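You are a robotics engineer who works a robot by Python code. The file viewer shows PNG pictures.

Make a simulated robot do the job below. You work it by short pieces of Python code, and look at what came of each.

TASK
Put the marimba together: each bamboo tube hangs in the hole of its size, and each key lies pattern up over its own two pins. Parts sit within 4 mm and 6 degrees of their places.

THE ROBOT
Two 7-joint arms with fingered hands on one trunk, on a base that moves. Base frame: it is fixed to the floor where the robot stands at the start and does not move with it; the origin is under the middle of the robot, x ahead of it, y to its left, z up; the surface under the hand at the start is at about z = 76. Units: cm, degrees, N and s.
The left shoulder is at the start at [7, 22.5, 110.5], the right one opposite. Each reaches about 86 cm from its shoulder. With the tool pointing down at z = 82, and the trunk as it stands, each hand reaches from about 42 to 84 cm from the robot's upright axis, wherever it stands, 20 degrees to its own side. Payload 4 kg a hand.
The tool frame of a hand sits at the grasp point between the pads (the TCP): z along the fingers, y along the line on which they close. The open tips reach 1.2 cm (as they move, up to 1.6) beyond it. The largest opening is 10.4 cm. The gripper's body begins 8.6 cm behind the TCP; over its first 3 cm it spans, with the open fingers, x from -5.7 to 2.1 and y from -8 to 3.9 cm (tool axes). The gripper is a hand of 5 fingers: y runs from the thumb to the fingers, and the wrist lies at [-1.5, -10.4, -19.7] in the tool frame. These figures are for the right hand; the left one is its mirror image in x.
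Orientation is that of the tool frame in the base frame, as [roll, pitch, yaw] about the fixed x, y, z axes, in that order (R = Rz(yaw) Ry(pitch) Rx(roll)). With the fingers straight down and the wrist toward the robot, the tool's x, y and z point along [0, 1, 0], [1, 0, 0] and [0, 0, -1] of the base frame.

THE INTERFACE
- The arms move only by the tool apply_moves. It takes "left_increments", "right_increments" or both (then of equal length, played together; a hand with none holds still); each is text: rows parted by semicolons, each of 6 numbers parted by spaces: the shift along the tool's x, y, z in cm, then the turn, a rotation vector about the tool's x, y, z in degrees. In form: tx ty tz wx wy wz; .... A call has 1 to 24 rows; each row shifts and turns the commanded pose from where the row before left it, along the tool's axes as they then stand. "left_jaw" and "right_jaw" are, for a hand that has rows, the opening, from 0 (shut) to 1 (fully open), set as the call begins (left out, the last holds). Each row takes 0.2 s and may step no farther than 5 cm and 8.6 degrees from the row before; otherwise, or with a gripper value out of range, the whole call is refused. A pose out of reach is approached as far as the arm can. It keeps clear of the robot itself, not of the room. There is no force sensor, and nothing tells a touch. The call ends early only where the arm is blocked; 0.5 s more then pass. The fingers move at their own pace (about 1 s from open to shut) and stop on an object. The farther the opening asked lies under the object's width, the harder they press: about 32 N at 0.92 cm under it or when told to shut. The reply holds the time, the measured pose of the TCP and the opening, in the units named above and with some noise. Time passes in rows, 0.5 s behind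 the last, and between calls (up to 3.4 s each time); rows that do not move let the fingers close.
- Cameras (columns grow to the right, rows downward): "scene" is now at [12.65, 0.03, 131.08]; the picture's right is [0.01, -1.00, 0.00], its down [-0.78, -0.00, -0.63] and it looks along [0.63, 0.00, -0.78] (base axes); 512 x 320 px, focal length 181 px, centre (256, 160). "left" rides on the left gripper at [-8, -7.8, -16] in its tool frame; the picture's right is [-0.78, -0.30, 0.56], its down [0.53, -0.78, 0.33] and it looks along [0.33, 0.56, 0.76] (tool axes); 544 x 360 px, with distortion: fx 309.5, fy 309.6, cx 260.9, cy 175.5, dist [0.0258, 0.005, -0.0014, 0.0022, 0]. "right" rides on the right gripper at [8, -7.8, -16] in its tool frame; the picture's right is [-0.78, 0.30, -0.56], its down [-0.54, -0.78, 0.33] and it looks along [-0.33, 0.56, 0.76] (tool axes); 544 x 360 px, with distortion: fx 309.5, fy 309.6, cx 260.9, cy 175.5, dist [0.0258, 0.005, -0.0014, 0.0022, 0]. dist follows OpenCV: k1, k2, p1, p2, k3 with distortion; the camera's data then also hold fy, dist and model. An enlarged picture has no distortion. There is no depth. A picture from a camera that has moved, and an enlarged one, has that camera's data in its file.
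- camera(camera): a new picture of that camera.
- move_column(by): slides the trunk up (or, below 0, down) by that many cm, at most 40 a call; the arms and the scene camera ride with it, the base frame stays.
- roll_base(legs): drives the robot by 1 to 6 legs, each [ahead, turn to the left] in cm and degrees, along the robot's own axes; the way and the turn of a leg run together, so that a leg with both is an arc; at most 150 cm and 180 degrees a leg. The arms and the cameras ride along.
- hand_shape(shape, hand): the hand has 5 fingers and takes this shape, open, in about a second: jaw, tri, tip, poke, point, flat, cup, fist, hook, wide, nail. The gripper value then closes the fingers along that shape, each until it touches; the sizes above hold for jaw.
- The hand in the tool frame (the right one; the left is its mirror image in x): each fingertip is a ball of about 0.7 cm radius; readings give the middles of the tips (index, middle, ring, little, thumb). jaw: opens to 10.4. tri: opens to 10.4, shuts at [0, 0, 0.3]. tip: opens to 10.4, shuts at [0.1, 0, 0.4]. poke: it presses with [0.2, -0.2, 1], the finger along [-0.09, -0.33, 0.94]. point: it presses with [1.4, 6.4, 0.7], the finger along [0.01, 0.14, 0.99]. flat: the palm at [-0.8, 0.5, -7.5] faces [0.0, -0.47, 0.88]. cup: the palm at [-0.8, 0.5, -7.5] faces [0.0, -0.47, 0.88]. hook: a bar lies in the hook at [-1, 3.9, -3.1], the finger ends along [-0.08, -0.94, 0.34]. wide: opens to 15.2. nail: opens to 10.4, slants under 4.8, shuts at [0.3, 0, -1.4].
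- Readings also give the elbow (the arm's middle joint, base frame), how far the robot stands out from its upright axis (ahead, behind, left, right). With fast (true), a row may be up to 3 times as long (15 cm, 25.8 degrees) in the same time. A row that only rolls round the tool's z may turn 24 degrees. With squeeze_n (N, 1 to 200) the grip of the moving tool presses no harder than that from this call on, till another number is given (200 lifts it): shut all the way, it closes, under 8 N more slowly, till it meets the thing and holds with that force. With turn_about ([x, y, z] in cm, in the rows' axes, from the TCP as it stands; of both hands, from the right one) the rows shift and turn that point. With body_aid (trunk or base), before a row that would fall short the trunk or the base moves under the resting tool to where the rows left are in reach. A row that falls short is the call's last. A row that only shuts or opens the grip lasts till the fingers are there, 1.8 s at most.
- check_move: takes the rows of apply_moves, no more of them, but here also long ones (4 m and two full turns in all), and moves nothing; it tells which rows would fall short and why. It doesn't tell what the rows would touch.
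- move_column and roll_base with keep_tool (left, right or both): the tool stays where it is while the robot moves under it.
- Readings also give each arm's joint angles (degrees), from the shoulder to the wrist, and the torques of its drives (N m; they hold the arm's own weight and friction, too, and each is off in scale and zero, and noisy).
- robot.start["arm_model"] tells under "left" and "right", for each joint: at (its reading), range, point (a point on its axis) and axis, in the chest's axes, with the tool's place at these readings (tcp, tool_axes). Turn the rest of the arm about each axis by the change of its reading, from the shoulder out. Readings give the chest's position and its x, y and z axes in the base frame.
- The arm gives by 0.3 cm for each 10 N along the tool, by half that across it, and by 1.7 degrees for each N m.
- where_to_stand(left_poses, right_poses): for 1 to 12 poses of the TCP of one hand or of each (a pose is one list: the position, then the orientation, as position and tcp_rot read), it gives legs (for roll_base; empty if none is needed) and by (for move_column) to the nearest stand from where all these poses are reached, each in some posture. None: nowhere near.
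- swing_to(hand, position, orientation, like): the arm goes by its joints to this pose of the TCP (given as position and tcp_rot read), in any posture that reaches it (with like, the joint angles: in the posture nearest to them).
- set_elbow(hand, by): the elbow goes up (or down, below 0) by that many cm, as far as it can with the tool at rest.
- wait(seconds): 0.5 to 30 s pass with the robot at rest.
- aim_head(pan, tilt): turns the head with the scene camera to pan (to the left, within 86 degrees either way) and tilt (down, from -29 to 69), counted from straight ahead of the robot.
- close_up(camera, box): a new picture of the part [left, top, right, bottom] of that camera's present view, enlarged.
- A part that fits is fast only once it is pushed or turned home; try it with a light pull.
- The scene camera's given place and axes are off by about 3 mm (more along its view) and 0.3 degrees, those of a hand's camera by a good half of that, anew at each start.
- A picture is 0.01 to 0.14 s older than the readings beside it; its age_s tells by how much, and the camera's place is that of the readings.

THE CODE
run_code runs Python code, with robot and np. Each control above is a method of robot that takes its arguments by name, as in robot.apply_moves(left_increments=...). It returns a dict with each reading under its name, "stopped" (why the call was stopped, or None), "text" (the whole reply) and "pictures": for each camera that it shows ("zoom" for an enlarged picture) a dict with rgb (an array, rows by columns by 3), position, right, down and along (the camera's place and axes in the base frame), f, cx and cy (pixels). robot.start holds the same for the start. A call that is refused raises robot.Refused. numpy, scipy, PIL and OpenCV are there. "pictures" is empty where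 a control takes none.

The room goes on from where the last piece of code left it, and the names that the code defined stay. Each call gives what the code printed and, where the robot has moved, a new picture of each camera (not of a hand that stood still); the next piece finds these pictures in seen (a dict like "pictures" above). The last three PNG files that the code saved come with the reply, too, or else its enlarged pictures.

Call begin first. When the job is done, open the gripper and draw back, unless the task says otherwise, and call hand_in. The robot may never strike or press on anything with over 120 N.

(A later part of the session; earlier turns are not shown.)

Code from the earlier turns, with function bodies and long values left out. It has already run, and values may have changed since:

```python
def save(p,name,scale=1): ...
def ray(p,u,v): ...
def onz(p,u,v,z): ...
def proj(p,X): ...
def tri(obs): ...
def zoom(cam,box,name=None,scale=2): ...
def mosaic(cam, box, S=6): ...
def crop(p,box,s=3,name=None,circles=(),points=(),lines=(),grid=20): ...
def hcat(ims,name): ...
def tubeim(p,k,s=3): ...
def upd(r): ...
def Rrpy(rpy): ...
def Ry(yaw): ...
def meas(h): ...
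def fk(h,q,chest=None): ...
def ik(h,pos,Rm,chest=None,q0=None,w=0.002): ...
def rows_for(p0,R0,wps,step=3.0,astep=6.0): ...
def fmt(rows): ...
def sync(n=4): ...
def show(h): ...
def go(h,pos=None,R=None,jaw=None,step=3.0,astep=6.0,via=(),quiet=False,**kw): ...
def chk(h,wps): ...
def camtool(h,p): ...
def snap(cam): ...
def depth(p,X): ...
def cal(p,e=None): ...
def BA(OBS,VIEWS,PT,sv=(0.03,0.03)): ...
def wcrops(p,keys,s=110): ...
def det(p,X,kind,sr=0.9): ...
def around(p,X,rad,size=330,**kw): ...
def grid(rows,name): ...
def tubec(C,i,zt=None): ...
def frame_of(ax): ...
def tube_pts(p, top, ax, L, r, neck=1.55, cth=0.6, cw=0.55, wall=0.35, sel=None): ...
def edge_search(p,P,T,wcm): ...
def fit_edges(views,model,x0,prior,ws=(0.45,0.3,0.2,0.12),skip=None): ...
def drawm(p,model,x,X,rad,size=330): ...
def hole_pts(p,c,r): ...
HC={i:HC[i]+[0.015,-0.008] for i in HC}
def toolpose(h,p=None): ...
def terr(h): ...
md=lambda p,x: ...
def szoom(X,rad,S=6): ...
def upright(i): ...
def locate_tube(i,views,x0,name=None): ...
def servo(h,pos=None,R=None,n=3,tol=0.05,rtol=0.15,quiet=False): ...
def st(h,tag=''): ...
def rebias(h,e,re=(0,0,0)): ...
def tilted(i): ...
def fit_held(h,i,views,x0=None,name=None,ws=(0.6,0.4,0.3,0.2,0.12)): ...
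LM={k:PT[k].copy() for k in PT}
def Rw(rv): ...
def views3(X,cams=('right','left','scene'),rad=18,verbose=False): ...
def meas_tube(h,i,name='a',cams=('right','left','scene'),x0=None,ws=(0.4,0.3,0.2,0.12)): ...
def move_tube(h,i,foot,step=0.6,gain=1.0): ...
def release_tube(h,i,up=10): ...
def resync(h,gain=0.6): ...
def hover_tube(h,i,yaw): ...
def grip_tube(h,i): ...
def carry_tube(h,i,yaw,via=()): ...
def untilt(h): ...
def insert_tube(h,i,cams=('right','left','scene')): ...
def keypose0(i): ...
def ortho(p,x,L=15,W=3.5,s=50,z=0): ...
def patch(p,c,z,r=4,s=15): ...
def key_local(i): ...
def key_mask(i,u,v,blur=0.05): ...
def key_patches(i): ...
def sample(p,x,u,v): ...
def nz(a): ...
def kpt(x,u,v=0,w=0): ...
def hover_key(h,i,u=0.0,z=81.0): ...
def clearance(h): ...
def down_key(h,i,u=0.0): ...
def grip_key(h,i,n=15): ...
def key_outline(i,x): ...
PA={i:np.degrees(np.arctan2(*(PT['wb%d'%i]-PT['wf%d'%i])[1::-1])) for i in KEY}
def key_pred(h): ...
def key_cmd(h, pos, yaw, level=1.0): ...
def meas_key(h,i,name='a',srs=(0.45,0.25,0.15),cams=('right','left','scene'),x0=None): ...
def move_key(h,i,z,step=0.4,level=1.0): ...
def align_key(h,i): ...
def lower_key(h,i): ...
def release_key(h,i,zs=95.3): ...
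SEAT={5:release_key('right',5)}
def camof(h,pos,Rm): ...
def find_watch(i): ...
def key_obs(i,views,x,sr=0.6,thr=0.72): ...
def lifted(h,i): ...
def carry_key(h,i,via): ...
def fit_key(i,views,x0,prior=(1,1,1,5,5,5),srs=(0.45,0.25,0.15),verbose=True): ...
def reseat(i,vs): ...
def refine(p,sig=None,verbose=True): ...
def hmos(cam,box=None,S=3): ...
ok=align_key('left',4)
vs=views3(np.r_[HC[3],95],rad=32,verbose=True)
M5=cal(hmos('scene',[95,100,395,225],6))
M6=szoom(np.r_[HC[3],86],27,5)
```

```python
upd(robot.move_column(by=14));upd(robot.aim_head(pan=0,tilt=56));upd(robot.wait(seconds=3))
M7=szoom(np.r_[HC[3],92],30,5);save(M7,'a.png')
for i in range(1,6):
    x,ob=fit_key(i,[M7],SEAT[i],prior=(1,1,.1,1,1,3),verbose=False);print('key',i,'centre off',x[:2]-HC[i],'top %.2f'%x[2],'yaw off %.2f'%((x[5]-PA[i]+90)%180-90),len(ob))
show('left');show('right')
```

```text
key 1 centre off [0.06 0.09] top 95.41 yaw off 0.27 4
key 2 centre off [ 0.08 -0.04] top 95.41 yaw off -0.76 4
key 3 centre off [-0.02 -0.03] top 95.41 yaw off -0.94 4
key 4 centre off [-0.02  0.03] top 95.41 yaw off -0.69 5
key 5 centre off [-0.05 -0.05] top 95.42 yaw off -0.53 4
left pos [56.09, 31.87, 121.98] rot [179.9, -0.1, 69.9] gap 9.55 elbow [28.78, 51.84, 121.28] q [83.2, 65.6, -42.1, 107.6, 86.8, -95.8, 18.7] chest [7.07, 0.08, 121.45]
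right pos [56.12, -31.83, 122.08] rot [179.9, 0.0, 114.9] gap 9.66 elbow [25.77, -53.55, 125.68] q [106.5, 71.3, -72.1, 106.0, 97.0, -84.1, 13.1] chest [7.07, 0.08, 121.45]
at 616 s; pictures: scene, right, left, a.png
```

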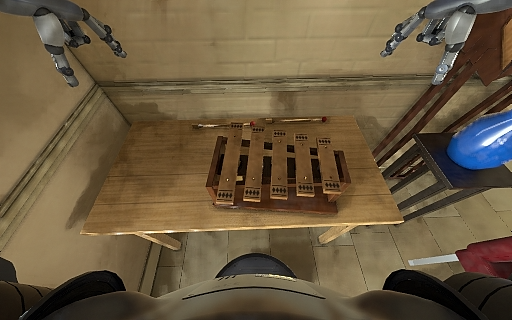

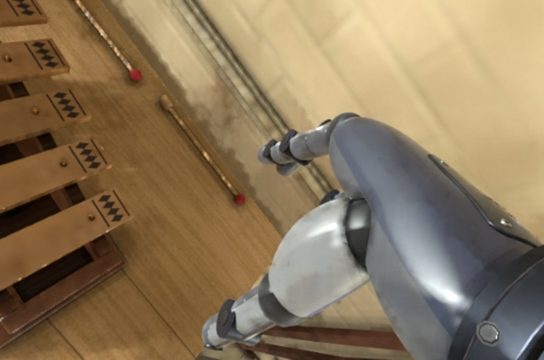

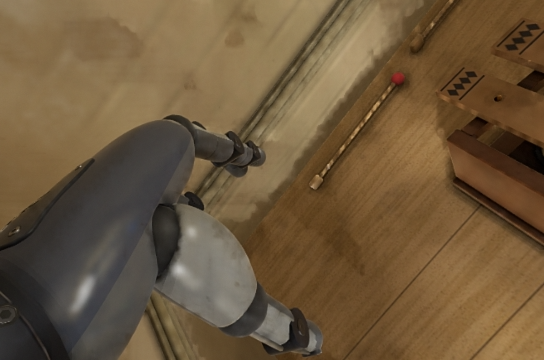

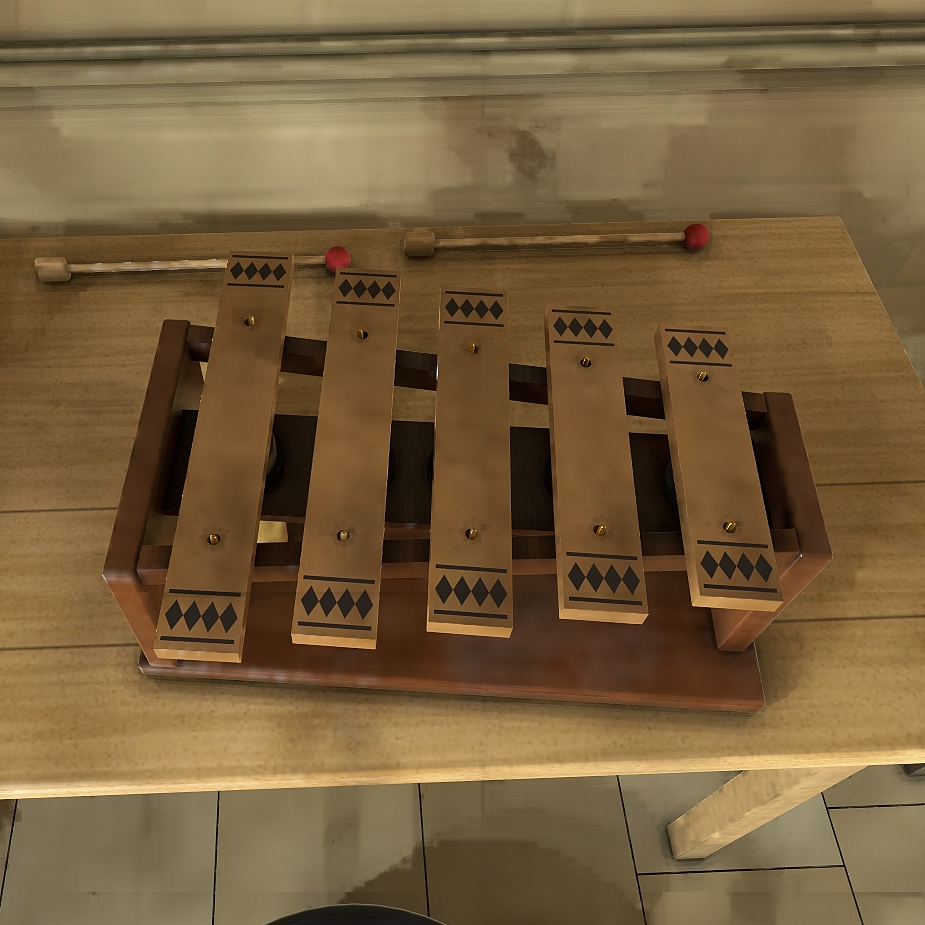

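Request:
hand_in()

```text
Handed in.
```

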